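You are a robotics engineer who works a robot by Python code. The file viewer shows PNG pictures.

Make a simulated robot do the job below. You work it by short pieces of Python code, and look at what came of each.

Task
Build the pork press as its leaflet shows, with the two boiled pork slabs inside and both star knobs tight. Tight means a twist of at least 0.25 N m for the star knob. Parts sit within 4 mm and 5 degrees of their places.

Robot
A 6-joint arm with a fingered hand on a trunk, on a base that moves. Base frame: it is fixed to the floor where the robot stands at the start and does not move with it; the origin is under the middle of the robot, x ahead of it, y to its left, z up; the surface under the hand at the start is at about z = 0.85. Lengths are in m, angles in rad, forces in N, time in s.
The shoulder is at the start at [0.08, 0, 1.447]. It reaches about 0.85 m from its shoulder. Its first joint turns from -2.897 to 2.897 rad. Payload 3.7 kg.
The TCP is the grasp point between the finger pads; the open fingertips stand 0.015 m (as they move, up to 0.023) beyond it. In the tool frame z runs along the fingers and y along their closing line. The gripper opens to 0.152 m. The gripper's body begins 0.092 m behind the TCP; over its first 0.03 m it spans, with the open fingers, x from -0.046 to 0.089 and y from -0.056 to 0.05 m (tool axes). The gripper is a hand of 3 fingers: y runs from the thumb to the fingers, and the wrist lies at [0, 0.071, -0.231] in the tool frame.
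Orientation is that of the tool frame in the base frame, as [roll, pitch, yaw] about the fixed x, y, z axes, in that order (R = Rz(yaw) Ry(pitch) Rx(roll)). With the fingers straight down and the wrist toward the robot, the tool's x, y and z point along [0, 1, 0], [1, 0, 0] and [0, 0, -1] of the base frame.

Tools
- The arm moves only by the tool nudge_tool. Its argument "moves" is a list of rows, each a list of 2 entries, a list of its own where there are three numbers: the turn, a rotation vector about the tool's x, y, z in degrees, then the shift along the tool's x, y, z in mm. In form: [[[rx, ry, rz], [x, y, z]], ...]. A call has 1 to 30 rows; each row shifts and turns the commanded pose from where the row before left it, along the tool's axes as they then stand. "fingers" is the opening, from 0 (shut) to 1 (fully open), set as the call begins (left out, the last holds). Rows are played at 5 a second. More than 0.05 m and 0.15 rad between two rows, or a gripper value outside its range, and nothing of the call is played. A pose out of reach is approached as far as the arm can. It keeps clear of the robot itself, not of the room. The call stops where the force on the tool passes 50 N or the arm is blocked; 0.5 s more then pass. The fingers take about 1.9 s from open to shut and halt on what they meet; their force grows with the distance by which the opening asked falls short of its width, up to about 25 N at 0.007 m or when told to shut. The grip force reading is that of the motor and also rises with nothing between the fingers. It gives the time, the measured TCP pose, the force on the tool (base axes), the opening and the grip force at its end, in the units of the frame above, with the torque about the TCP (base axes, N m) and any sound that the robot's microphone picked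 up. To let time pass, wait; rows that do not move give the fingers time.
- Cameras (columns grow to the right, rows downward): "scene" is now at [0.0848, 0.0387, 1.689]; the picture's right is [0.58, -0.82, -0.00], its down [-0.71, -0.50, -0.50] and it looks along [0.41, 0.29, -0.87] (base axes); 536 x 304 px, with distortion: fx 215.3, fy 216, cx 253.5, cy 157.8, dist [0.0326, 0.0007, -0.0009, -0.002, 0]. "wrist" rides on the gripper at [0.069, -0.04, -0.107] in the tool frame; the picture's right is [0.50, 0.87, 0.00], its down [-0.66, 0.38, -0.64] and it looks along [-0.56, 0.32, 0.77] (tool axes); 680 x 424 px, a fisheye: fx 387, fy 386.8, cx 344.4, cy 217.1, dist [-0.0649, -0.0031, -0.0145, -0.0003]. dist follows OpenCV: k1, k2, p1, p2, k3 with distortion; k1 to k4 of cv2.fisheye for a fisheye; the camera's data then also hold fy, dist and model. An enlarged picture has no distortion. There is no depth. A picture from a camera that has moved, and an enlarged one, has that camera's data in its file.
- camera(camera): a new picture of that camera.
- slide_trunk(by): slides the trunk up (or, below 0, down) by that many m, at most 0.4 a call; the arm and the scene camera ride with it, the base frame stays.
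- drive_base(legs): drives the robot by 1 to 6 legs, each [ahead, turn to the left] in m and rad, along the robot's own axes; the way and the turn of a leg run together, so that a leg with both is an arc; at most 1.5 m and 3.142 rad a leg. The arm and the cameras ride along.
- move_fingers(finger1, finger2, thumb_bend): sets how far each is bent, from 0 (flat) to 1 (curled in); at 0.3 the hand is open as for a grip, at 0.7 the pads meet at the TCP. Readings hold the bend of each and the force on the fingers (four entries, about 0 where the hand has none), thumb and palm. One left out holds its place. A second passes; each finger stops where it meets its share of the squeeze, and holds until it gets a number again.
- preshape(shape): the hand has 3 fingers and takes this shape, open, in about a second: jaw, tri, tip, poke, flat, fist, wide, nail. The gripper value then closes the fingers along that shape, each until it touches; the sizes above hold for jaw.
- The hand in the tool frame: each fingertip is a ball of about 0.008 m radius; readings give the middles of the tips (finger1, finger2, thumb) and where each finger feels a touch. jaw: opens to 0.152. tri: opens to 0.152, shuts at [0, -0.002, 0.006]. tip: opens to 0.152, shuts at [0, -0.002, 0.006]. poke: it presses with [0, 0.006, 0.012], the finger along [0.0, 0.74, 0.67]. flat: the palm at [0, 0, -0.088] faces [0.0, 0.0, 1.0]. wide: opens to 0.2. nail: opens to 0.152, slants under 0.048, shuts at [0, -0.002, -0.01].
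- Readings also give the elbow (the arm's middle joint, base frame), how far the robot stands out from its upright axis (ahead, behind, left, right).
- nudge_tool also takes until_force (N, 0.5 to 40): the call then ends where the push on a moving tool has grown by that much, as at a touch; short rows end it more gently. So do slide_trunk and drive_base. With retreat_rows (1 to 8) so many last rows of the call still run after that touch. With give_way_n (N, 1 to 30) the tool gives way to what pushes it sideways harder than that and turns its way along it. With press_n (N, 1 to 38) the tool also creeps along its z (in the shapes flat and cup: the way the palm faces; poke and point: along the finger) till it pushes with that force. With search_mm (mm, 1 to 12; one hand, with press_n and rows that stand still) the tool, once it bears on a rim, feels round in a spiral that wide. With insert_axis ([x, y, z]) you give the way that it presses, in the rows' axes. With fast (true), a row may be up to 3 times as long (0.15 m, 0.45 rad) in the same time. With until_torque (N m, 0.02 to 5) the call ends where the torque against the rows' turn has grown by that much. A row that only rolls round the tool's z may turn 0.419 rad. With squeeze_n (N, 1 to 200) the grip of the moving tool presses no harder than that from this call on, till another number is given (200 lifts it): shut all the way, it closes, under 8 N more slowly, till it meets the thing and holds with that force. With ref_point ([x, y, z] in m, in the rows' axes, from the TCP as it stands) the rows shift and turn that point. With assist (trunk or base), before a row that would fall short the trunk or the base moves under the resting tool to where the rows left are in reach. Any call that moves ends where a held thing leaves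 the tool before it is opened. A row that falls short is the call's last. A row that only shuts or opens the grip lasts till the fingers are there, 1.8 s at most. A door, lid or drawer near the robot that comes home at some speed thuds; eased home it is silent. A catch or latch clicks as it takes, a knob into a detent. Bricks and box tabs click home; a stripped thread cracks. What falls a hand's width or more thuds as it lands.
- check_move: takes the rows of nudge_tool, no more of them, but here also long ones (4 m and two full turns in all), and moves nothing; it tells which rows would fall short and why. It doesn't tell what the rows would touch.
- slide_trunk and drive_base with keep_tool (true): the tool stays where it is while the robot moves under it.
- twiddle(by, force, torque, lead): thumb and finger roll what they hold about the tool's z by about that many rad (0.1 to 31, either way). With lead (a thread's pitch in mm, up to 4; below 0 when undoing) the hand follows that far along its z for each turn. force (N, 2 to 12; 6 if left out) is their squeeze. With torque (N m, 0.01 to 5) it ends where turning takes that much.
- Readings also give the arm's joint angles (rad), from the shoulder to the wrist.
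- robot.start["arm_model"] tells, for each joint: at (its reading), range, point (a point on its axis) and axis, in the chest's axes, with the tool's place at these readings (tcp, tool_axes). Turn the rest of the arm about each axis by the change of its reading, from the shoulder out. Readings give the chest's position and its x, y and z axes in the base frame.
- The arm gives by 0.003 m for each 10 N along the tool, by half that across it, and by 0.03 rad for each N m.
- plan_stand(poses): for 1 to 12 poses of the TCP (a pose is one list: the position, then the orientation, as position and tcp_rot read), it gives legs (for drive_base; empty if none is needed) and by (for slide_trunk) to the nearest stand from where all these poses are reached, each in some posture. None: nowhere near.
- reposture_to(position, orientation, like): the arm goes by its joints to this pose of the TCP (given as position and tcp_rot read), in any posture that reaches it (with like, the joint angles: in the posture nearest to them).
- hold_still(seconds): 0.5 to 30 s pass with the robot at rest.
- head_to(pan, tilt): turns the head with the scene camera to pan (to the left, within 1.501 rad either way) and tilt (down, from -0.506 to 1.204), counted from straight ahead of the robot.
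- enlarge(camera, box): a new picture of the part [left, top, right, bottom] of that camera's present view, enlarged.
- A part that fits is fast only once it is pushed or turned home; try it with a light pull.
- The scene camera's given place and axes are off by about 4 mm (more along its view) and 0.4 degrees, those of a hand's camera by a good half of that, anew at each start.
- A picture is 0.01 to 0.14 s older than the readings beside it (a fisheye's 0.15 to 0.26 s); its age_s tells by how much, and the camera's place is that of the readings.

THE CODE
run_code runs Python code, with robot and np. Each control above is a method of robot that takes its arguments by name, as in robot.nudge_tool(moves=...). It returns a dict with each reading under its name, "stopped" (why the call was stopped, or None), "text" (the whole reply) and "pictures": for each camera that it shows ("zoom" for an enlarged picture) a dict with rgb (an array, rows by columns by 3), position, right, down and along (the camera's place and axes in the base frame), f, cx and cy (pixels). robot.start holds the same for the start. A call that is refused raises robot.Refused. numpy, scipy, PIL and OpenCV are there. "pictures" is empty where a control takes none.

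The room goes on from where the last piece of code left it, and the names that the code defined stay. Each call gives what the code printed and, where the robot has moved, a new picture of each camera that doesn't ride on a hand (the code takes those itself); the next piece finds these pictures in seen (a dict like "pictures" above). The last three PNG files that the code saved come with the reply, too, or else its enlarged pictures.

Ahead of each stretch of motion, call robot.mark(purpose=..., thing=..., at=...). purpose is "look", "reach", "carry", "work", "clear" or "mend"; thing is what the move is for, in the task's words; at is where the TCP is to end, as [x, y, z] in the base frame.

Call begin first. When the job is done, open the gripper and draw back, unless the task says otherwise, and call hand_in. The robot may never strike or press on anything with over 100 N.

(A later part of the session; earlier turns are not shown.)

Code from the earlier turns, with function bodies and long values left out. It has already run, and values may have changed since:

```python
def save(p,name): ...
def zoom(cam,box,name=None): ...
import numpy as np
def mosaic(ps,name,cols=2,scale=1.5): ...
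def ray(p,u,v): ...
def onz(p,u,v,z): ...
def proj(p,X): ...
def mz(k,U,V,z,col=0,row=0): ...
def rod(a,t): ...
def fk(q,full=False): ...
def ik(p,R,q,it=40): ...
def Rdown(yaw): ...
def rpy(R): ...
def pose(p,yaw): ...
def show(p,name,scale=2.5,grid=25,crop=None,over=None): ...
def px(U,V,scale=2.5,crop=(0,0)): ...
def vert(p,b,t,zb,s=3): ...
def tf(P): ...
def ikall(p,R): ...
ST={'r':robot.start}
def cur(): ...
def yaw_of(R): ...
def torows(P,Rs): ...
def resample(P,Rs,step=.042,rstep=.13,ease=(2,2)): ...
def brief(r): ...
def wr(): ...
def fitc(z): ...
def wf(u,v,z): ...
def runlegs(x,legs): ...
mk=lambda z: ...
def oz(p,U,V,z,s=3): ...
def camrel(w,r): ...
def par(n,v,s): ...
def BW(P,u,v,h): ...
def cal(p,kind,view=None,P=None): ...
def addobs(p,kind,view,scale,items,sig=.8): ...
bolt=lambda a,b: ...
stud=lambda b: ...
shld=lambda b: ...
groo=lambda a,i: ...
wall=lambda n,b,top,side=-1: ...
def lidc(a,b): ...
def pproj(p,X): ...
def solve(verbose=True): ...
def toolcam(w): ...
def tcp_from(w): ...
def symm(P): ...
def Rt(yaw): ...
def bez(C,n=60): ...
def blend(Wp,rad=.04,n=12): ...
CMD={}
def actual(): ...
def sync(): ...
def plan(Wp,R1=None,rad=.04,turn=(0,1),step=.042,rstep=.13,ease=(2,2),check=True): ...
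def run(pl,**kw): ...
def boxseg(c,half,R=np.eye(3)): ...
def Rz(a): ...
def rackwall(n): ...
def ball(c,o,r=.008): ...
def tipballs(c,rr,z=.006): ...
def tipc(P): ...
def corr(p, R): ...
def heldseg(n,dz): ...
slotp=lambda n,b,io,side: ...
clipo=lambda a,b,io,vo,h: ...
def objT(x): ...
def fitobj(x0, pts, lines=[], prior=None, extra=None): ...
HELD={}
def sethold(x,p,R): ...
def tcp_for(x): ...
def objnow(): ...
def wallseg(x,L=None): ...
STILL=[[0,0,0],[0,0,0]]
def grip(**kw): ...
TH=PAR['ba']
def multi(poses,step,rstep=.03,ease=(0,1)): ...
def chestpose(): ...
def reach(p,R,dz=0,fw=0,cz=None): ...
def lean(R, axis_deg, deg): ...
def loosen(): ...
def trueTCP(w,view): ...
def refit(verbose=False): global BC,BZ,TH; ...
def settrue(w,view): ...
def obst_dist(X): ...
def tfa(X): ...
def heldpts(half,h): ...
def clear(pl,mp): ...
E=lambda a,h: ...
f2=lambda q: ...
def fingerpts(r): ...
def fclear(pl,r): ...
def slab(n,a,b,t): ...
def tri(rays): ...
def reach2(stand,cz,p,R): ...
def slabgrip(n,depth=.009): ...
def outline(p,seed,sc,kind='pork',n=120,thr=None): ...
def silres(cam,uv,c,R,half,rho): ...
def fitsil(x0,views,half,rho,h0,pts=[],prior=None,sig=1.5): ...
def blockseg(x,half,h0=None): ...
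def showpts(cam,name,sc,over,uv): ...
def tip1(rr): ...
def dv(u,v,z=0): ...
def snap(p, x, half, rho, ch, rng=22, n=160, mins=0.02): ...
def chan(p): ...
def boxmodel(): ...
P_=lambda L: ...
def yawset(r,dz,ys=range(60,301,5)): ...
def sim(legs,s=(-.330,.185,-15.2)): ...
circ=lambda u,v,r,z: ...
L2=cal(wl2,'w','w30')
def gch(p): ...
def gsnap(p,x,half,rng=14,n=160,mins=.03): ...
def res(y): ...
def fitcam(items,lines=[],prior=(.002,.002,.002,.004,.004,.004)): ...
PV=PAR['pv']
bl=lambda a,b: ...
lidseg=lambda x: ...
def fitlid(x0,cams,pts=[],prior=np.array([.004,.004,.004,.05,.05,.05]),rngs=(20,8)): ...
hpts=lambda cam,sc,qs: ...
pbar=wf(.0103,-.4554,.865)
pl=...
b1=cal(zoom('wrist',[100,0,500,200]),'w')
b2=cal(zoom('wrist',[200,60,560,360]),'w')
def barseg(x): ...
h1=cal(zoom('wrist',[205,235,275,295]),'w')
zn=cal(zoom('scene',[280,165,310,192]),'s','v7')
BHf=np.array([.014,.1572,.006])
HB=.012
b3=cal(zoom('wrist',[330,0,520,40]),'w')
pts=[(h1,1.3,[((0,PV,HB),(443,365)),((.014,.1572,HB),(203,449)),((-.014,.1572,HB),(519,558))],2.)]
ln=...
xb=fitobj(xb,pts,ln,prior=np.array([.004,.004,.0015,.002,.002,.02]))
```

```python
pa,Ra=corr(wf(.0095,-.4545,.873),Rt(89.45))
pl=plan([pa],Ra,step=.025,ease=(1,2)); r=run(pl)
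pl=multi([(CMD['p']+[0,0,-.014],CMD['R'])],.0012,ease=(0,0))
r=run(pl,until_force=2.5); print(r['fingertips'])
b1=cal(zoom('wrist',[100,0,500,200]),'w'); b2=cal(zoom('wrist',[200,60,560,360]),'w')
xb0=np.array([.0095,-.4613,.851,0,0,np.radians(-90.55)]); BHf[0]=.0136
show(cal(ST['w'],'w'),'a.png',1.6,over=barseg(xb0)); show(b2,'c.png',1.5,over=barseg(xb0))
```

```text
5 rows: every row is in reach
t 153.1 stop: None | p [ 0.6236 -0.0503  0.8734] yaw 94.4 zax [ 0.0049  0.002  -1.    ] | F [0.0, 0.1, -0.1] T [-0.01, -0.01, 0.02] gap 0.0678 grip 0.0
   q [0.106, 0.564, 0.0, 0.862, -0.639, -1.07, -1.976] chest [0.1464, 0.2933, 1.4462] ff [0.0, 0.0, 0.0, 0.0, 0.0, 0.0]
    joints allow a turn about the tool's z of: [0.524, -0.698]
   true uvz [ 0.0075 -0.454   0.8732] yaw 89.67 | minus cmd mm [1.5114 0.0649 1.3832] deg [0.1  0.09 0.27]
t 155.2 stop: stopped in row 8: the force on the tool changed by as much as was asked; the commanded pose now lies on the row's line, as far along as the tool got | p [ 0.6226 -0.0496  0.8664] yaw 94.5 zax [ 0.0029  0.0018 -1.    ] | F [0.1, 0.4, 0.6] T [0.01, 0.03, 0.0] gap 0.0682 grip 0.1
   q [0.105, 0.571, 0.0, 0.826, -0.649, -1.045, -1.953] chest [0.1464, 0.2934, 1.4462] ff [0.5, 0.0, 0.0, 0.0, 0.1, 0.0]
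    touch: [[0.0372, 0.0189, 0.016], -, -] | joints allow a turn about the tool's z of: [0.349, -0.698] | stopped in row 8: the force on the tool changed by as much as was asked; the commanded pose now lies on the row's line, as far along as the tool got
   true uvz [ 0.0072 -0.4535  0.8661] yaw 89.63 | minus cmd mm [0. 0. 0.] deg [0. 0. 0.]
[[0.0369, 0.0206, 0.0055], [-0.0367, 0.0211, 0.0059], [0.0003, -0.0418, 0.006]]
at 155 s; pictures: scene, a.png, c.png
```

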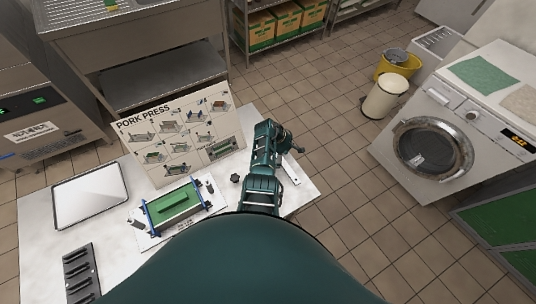

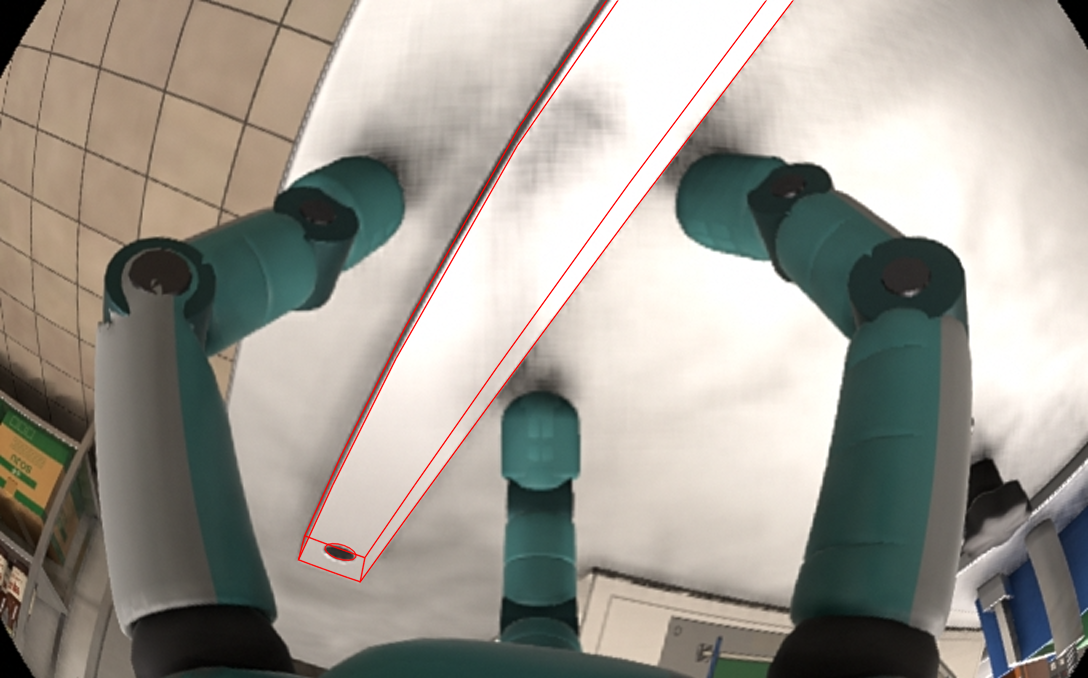

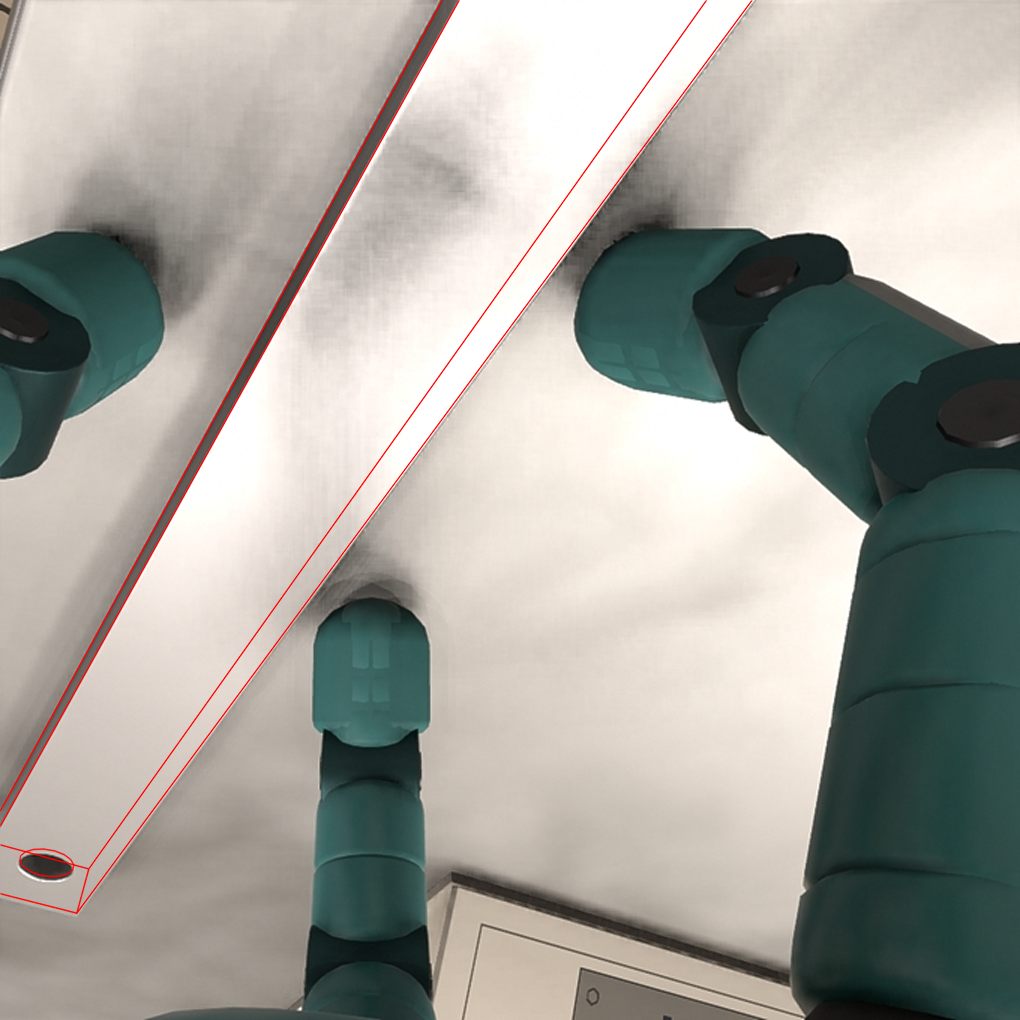

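```python
r=brief(robot.nudge_tool(moves=[STILL]*3,press_n=5)); print(r['fingertips'])
r=brief(robot.nudge_tool(moves=[STILL]*5,fingers=0.0,squeeze_n=18,press_n=5)); print(r['fingertips'],r['bend'])
ST['p'],ST['R'],ST['w']=actual(); print(tf(ST['p']))
b2=cal(zoom('wrist',[200,60,560,360]),'w')
show(cal(ST['w'],'w'),'a.png',1.6); show(b2,'c.png',1.5,over=barseg(xb0))
```

```text
t 156.1 stop: None | p [ 0.6226 -0.0496  0.866 ] yaw 94.5 zax [ 0.0027  0.0038 -1.    ] | F [-0.7, 1.5, 4.2] T [0.11, 0.11, 0.01] gap 0.0683 grip 0.1
   q [0.105, 0.576, 0.0, 0.812, -0.651, -1.042, -1.95] chest [0.1446, 0.2936, 1.4444] ff [3.3, 0.9, 0.0, 0.1, 0.0, 0.0]
    mean force: [-0.4, 0.15, 3.73] | touch: [[0.0369, 0.0216, 0.016], [-0.0373, 0.0212, 0.0161], -] | joints allow a turn about the tool's z of: [0.349, -0.698]
[[0.0369, 0.0206, 0.0055], [-0.0367, 0.0211, 0.0059], [0.0003, -0.0418, 0.006]]
t 158.0 stop: None | p [ 0.6223 -0.0497  0.8661] yaw 94.4 zax [ 0.0023 -0.0034 -1.    ] | F [-0.4, 0.6, 6.0] T [0.04, 0.12, -0.01] gap 0.041 grip 0.1
   q [0.105, 0.572, 0.0, 0.817, -0.654, -1.04, -1.946] chest [0.1442, 0.2938, 1.4444] ff [5.0, 0.5, 0.0, 0.0, 2.4, 0.0]
    mean force: [-0.39, 0.24, 5.22] | touch: [[0.0223, 0.012, 0.014], [-0.0244, 0.0169, 0.016], [0.0016, -0.0287, 0.0128]] | joints allow a turn about the tool's z of: [0.349, -0.698]
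[[0.0239, 0.0141, 0.0056], [-0.0254, 0.0148, 0.0065], [-0.0004, -0.0284, 0.0059]] [0.6, 0.59, 0.59]
[ 0.0066 -0.4535  0.8659]
at 158 s; pictures: scene, a.png, c.png
```

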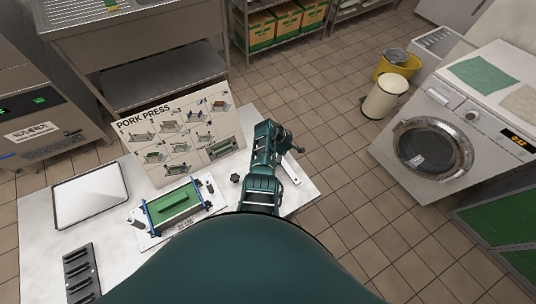

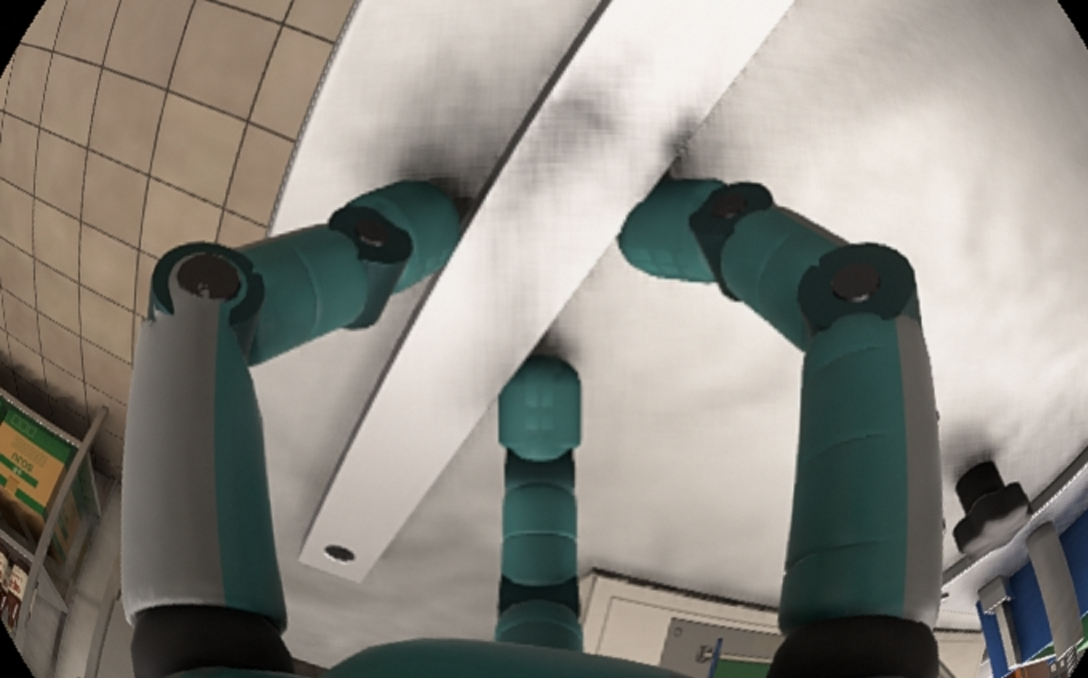

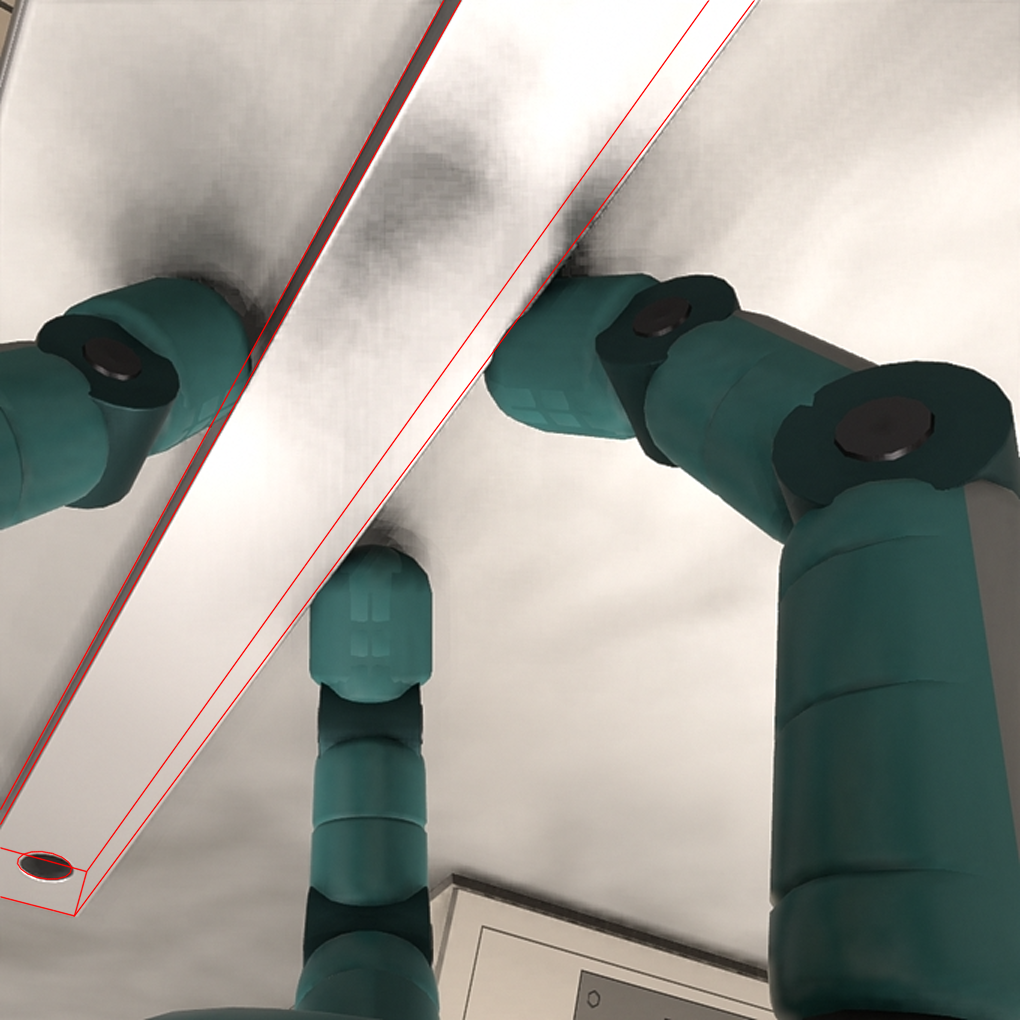

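```python
r=brief(robot.hold_still(seconds=1.0)); print(r['fingertips'],r['bend'])
ST['p'],ST['R'],ST['w']=actual(); print(tf(ST['p']))
b2=cal(zoom('wrist',[200,60,560,360]),'w')
show(b2,'c.png',1.5,over=barseg(xb0))
```

```text
t 159.0 stop: None | p [ 0.6208 -0.0485  0.8656] yaw 94.5 zax [-0.0019 -0.0017 -1.    ] | F [-3.2, 1.5, 7.3] T [0.02, 0.17, -0.07] gap 0.0386 grip 16.6
   q [0.105, 0.576, 0.0, 0.813, -0.653, -1.045, -1.951] chest [0.1439, 0.2946, 1.4455] ff [8.3, 0.0, 0.0, 0.0, 2.8, 0.1]
    mean force: [-2.09, 1.73, 7.33] | touch: [[0.0197, 0.0101, 0.014], -, [0.0006, -0.0259, 0.0103]]
[[0.0207, 0.0124, 0.0071], [-0.0254, 0.0148, 0.0065], [0.0004, -0.0298, 0.0065]] [0.62, 0.59, 0.59]
[ 0.0046 -0.4525  0.8662]
at 159 s; pictures: scene, c.png
```

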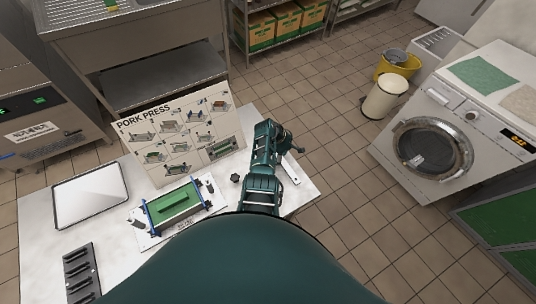

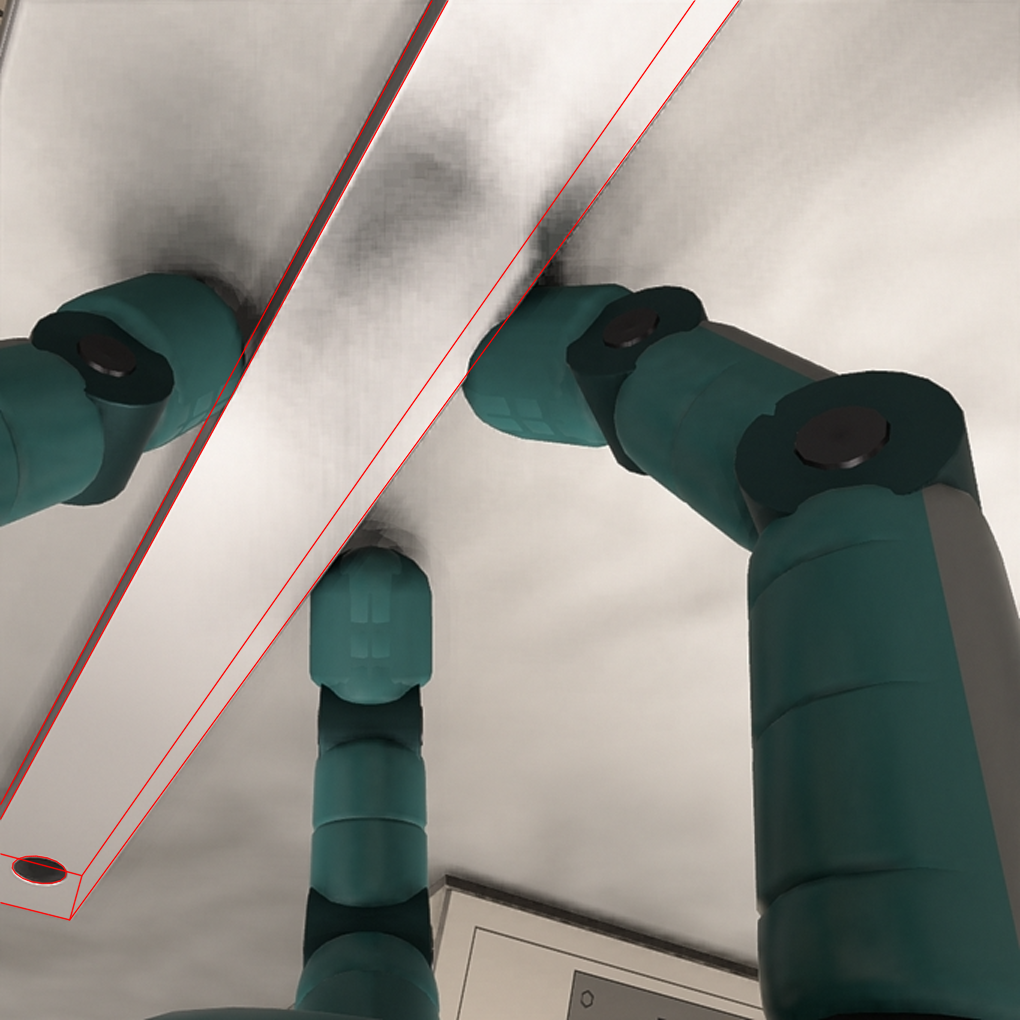

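```python
r=brief(robot.nudge_tool(moves=[[[0,0,0],[0,0,-1.0]],[[0,0,0],[0,0,-0.9]]]+[STILL]*4,fingers=0.0,squeeze_n=18)); print(r['fingertips'],r['bend'])
ST['p'],ST['R'],ST['w']=actual(); print(tf(ST['p']))
b2=cal(zoom('wrist',[200,60,560,360]),'w')
show(b2,'c.png',1.5,over=barseg(xb0))
```

```text
t 160.7 stop: None | p [ 0.622  -0.0491  0.8657] yaw 94.3 zax [ 0.0026 -0.0084 -1.    ] | F [-0.8, -0.2, 2.3] T [-0.12, 0.02, -0.04] gap 0.0364 grip 18.1
   q [0.101, 0.567, 0.0, 0.826, -0.661, -1.045, -1.943] chest [0.1459, 0.2938, 1.4445] ff [12.9, 9.7, 0.1, 0.0, 24.9, 0.0]
    mean force: [-0.57, 0.9, 2.33] | touch: [[0.0133, 0.003, 0.0054], [-0.0154, 0.0027, 0.0047], [0.0002, -0.0258, 0.0066]] | joints allow a turn about the tool's z of: [0.349, -0.698]
[[0.0142, 0.0076, 0.0042], [-0.0146, 0.0091, 0.0031], [-0.0008, -0.0301, 0.0061]] [0.67, 0.66, 0.58]
[ 0.0065 -0.4539  0.8641]
at 161 s; pictures: scene, c.png
```

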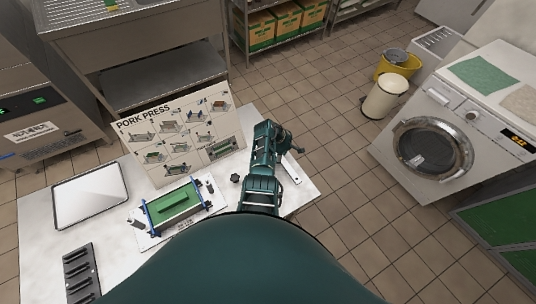

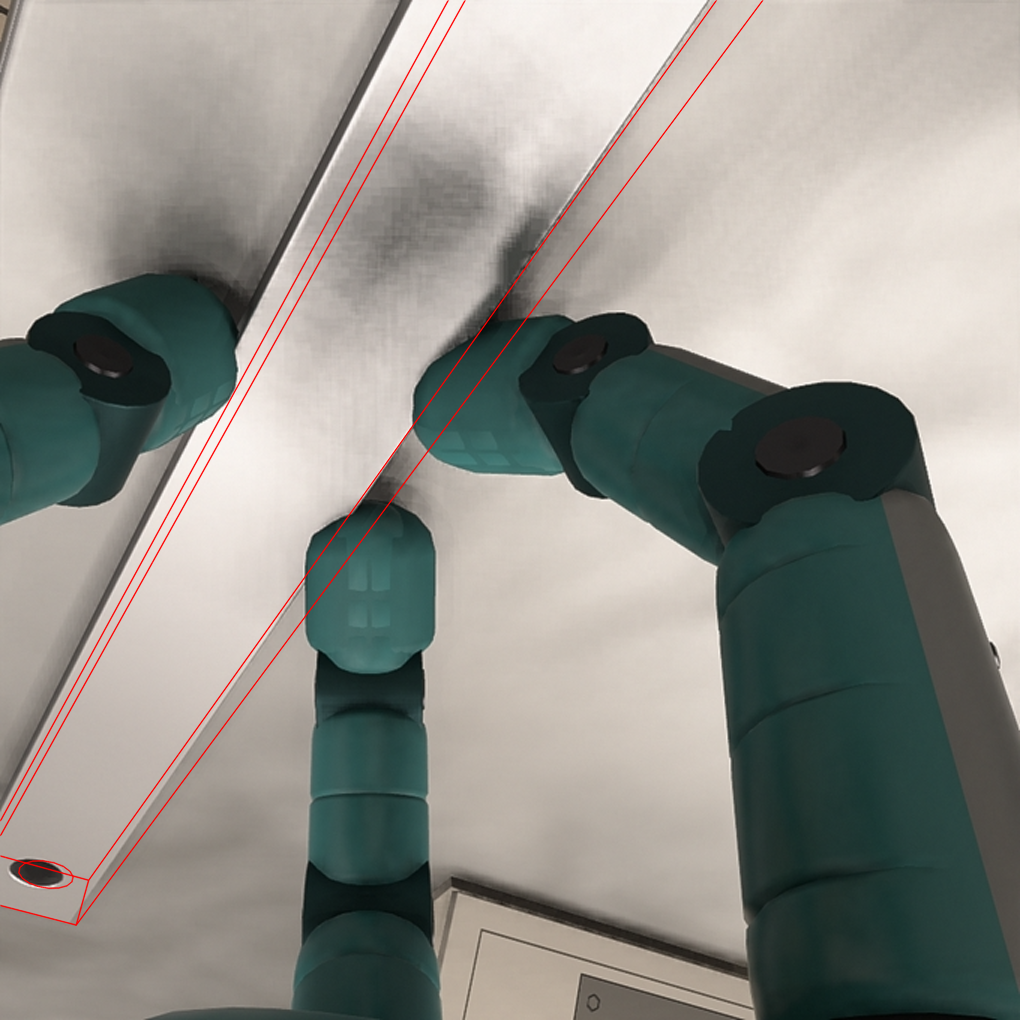

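```python
def barfit(x0,cam,sc,hole,eA,eB,extra=[],prior=np.array([.006,.004,.004,.05,.05,.05])):
    w=BHf[0]
    return fitobj(x0,[(cam,sc,[((0,PV,HB),hole)],1.)]+extra,[(cam,sc,[(((w,-.1,HB),(w,.1,HB)),q) for q in eA]+[(((-w,-.1,HB),(-w,.1,HB)),q) for q in eB],1.)],prior=prior)
b2a=b2; sync()
robot.mark(purpose='carry',thing='bar',at=[float(x) for x in wf(-.011,0,.962)])
pl=multi([(CMD['p']+[0,0,.012],CMD['R'])],.004,ease=(1,0)); pl['rows']+= [STILL,STILL]
r=run(pl); print(r['fingertips'])
b2=cal(zoom('wrist',[200,60,560,360]),'w')
A=np.asarray(b2a['rgb']).mean(2); B=np.asarray(b2['rgb']).mean(2)
show(b2,'c.png',1.5); show(dict(b2,rgb=np.dstack([A,B,B]).astype(np.uint8)),'b.png',1.5)
show(cal(zoom('scene',[250,125,320,195]),'s','v7'),'a.png',2)
```

```text
t 162.4 stop: None | p [ 0.6247 -0.0476  0.8768] yaw 94.4 zax [ 0.0001 -0.0016 -1.    ] | F [-0.5, -0.3, -2.4] T [0.04, 0.03, -0.03] gap 0.0368 grip 18.1
   q [0.101, 0.555, 0.0, 0.899, -0.637, -1.096, -1.988] chest [0.1458, 0.2923, 1.4462] ff [13.8, 7.8, 0.1, 0.0, 21.7, 0.0]
    mean force: [-0.05, -0.21, -2.44] | touch: [[0.0143, 0.0033, 0.0063], [-0.0158, 0.0022, 0.0043], [0.0, -0.0254, 0.0059]] | joints allow a turn about the tool's z of: [0.524, -0.698]
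   true uvz [ 0.0071 -0.4536  0.8777] yaw 89.58 | minus cmd mm [0.5737 0.2425 1.5921] deg [0.27 0.1  0.07]
[[0.0142, 0.0076, 0.0042], [-0.0165, 0.0092, 0.0031], [-0.0008, -0.0301, 0.0061]]
at 162 s; pictures: scene, c.png, b.png, a.png
```

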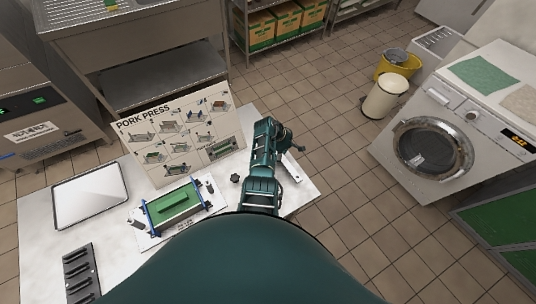

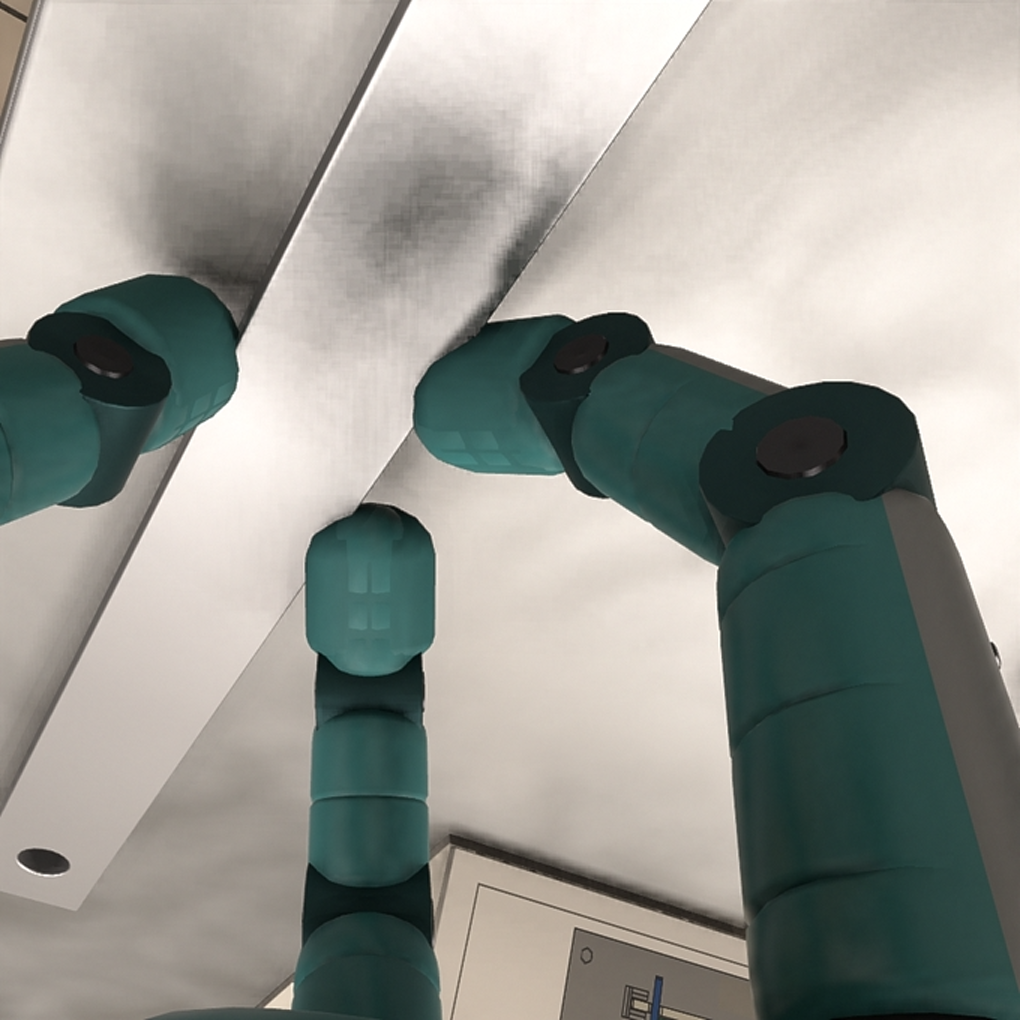

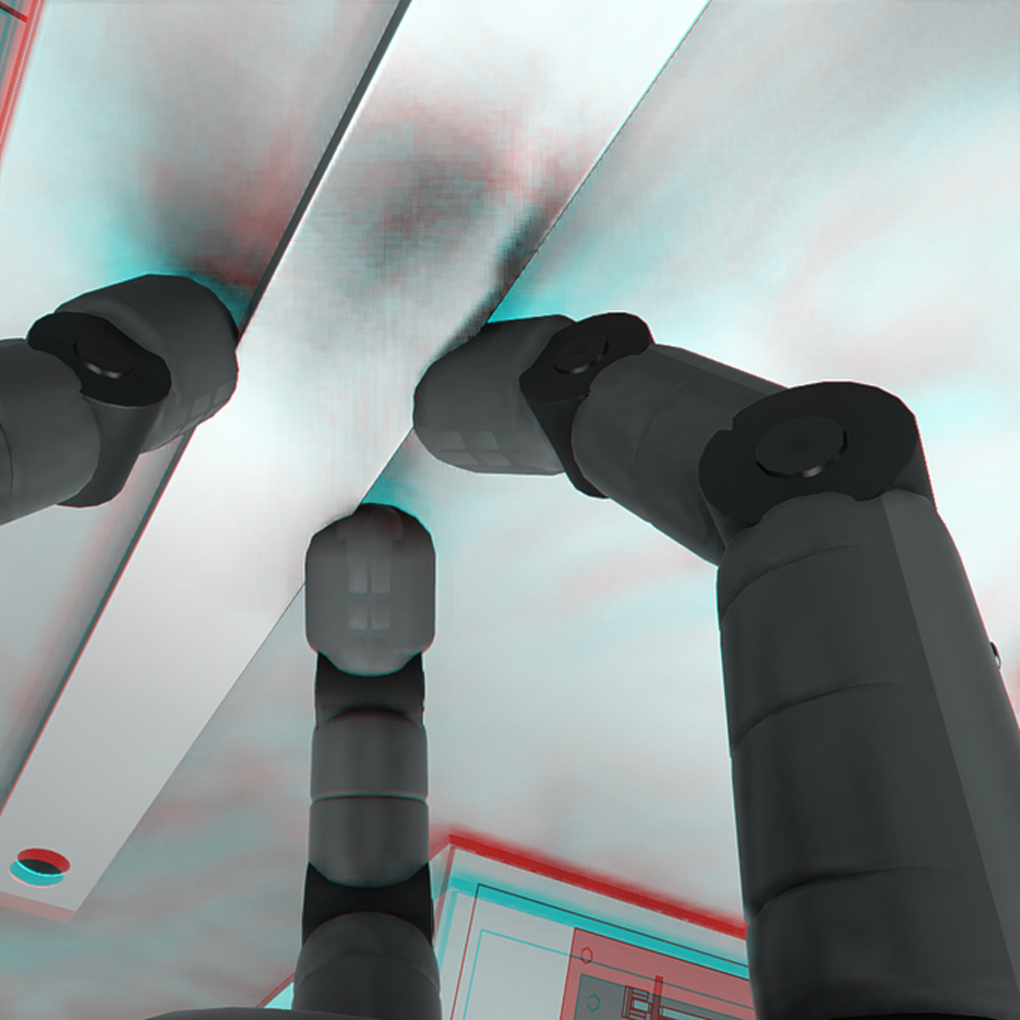

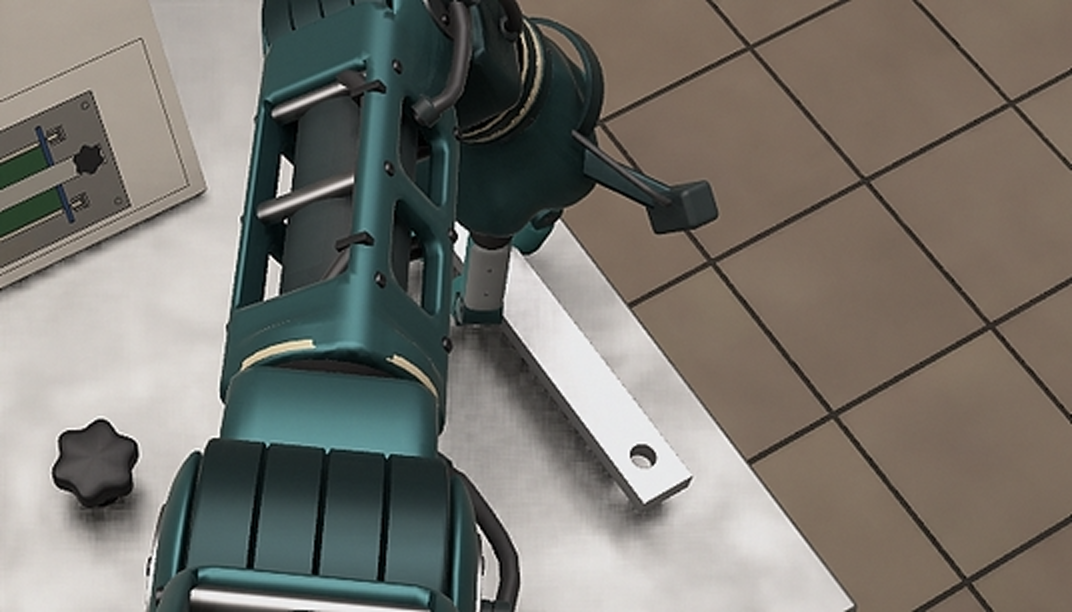

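```python
b2a=b2; hA=cal(zoom('wrist',[170,315,250,385]),'w')
r=brief(robot.hold_still(seconds=1.0)); print(r['fingertips'])
ST['p'],ST['R'],ST['w']=actual()
b2=cal(zoom('wrist',[200,60,560,360]),'w'); hB=cal(zoom('wrist',[170,315,250,385]),'w')
A=np.asarray(hA['rgb']).mean(2); B=np.asarray(hB['rgb']).mean(2)
show(dict(hB,rgb=np.dstack([A,B,B]).astype(np.uint8)),'b.png',1.3)
zn=cal(zoom('scene',[280,162,310,189]),'s','v7'); show(zn,'a.png',2)
b1=cal(zoom('wrist',[300,0,520,40]),'w'); show(b1,'c.png',1.3)
```

```text
t 163.4 stop: None | p [ 0.6248 -0.0476  0.8768] yaw 94.3 zax [-0.0007 -0.0037 -1.    ] | F [-0.1, -0.4, -2.0] T [0.0, -0.01, -0.03] gap 0.0367 grip 17.5
   q [0.101, 0.555, 0.0, 0.899, -0.637, -1.096, -1.988] chest [0.1458, 0.2923, 1.4462] ff [14.1, 7.9, 0.0, 0.0, 22.4, 0.1]
    mean force: [-0.07, -0.15, -3.01] | touch: [[0.0144, 0.0035, 0.0057], [-0.0163, 0.003, 0.0039], [0.0002, -0.0249, 0.0061]]
[[0.0142, 0.0076, 0.0042], [-0.0165, 0.0092, 0.0031], [-0.0008, -0.0301, 0.0061]]
at 163 s; pictures: scene, b.png, a.png, c.png
```

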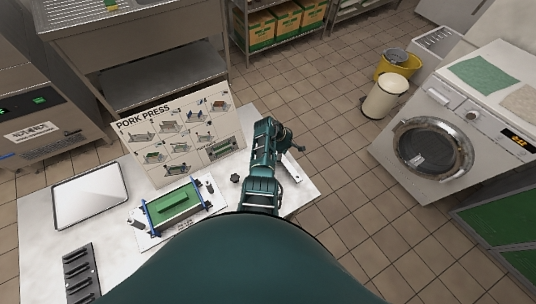

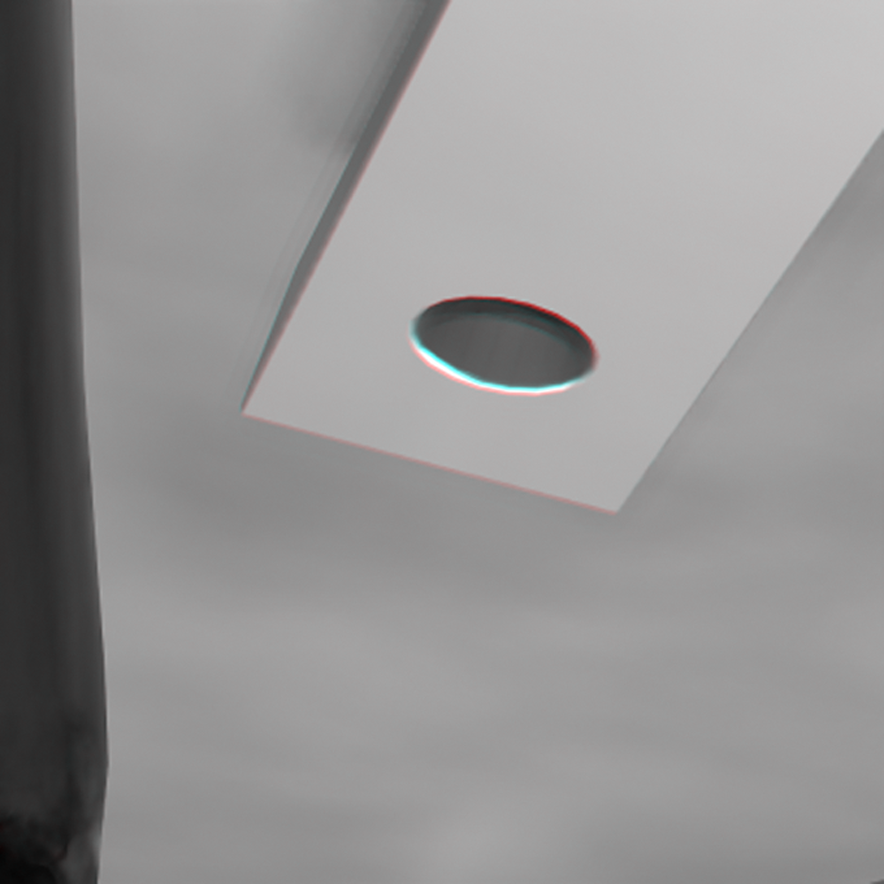

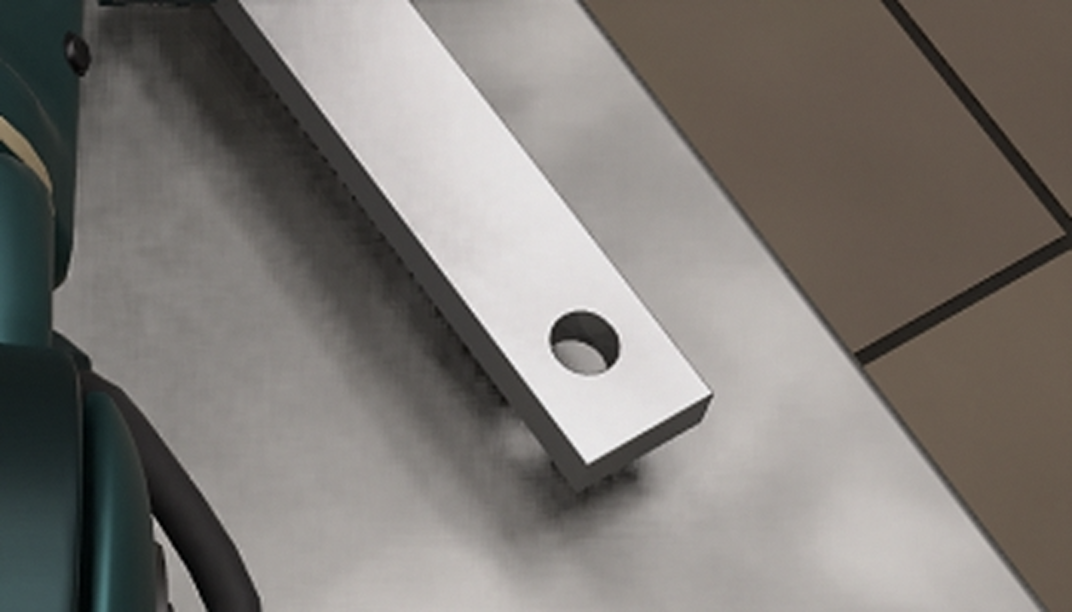

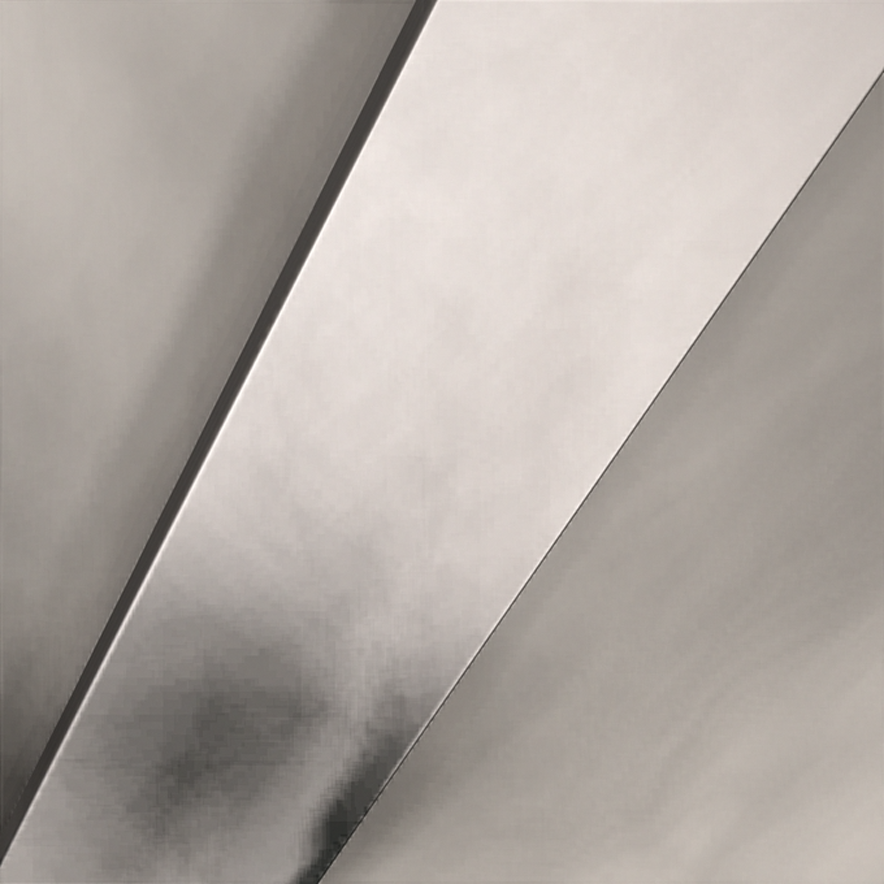

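```python
w_=BHf[0]
pts=[(hB,1.3,[((0,PV,HB),(505,344)),((w_,.1572,HB),(243,411)),((-w_,.1572,HB),(616,511))],1.5),(zn,2,[((0,-PV,HB),(585,343))],4)]
ln=[(b1,1.3,[(((w_,-.1,HB),(w_,.1,HB)),(437,0)),(((w_,-.1,HB),(w_,.1,HB)),(0,868)),(((-w_,-.1,HB),(-w_,.1,HB)),(884,70)),(((-w_,-.1,HB),(-w_,.1,HB)),(318,884))],1.)]
xh=fitobj(np.array([.0095,-.466,.861,0,0,np.radians(-90)]),pts,ln,prior=np.array([.003,.004,.002,.03,.03,.05]))
c,Ro=objT(xh); print('axes',Rz(TH).T@Ro); print('ends z',(c+Ro@[0,.157,0])[2],(c+Ro@[0,-.157,0])[2],'bar top in tool z',ST['R'][:,2]@(c+Ro@[0,0,HB]-ST['p']))
sethold(xh,ST['p'],ST['R']); print(HELD['c'])
pT,RT=tcp_for([0,0,.985,0,0,0]); print(tf(pT),yaw_of(RT)-np.degrees(TH),RT[:,2])
for z in(.945,.975,.985,.995): print(z,reach(*tcp_for([0,0,z,0,0,0])))
BP=np.array([[a,b,c] for a in(-.014,0,.014) for b in np.linspace(-.157,.157,41) for c in(0,.012)])
def leafclear(pl,mp):
    out=[]
    for p,R in zip(pl['P'],pl['Rs']):
        X=tfa(p+(HELD['c']+mp@HELD['R'].T)@R.T); ul=.108+(X[:,2]-.851)*(.162/.264)
        du=(ul-X[:,0])*.85; dvv=np.maximum(np.maximum(-.37-X[:,1],X[:,1]-.05),0)
        out.append(np.hypot(np.maximum(du,0),dvv).min())
    return np.array(out).round(3)
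pl=plan([wf(.002,-.452,.98),wf(-.02,-.33,1.012),wf(-.012,-.04,1.012),pT],RT,rad=[.06,.06,.03],turn=(.17,1.0),step=.034,rstep=.10)
print(clear(pl,BP)); print(leafclear(pl,BP))
```

```text
pos [ 0.0115 -0.4645  0.8639] +- [0.0009 0.0001 0.0004] rot deg [ -0.32   1.93 -89.38] +- [0.37 0.33 0.04] rest [] rms 0.62 max 1.5
axes [[ 0.0105  0.9996  0.0251]
 [-0.9998  0.0109 -0.0178]
 [-0.018  -0.0249  0.9995]]
ends z 0.8599964349911905 0.8678187802378295 bar top in tool z 0.0017959003368930564
[-0.0044 -0.0108  0.0138]
[-0.0111 -0.0046  0.9985] -181.05510625953752 [ 0.0182  0.0274 -0.9995]
0.945 [-0.87  0.05  0.    1.96 -0.23 -1.33 -2.79]
0.975 [-0.87  0.08  0.    2.05 -0.22 -1.44 -2.81]
0.985 [-0.87  0.1   0.    2.07 -0.22 -1.48 -2.82]
0.995 [-0.87  0.11  0.    2.1  -0.22 -1.52 -2.83]
21 rows: every row is in reach
[0.301 0.301 0.299 0.289 0.27  0.242 0.211 0.178 0.145 0.113 0.083 0.057 0.036 0.027 0.027 0.027 0.027 0.027 0.024 0.019 0.015]
[0.079 0.079 0.079 0.076 0.06  0.031 0.029 0.037 0.045 0.052 0.059 0.065 0.072 0.08  0.089 0.098 0.109 0.121 0.137 0.148 0.15  0.15 ]
at 163 s; pictures: scene
```

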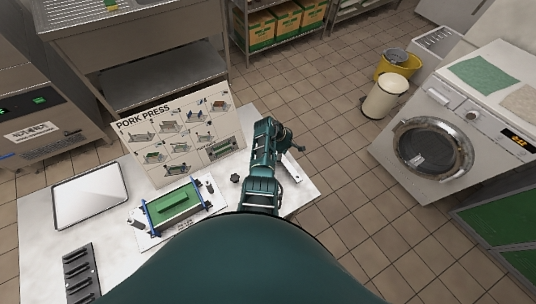

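```python
pl=plan([wf(-.004,-.452,.98),wf(-.04,-.33,1.012),wf(-.014,-.04,1.012),pT],RT,rad=[.06,.06,.03],turn=(.17,1.0),step=.034,rstep=.10)
c1_,c2_=clear(pl,BP),leafclear(pl,BP); print(c1_.min(),c2_.min())
if 'every row is in reach' in robot.check_move(moves=pl['rows'])['text'] and c2_.min()>.035:
    r=run(pl); print(r['fingertips']); xn=objnow()
    b2=cal(zoom('wrist',[200,60,560,360]),'w'); hB=cal(zoom('wrist',[170,305,260,385]),'w')
    zs=cal(zoom('scene',[120,168,235,255]),'s','v7')
    show(cal(ST['w'],'w'),'a.png',1.6,over=barseg(xn)); show(hB,'b.png',1.3,over=barseg(xn)); show(zs,'c.png',2,over=barseg(xn))
```

```text
21 rows: every row is in reach
0.015 0.038
t 168.1 stop: None | p [0.5672 0.396  1.001 ] yaw -176.1 zax [ 0.0198  0.0264 -0.9995] | F [0.5, -0.5, -2.9] T [-0.03, 0.03, 0.01] gap 0.0367 grip 17.8
   q [-0.864, 0.093, 0.0, 2.087, -0.218, -1.491, -2.829] chest [0.1456, 0.2928, 1.4462] ff [13.3, 7.6, 0.0, 0.0, 21.1, 0.0]
    touch: [[0.0137, 0.0027, 0.0065], [-0.0159, 0.0033, 0.005], [-0.0002, -0.0247, 0.0061]] | joints allow a turn about the tool's z of: [1.047, -0.175]
   true uvz [-0.013  -0.0046  1.0009] yaw -181.02 | minus cmd mm [-1.9199 -0.0766  2.4949] deg [-0.02  0.01  0.03]
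[[0.0142, 0.0076, 0.0042], [-0.0165, 0.0092, 0.0031], [-0.0008, -0.0301, 0.0061]]
held at [-0.0019 -0.0001  0.9875] rot [-0.02  0.01  0.03]
at 168 s; pictures: scene, a.png, b.png, c.png
```

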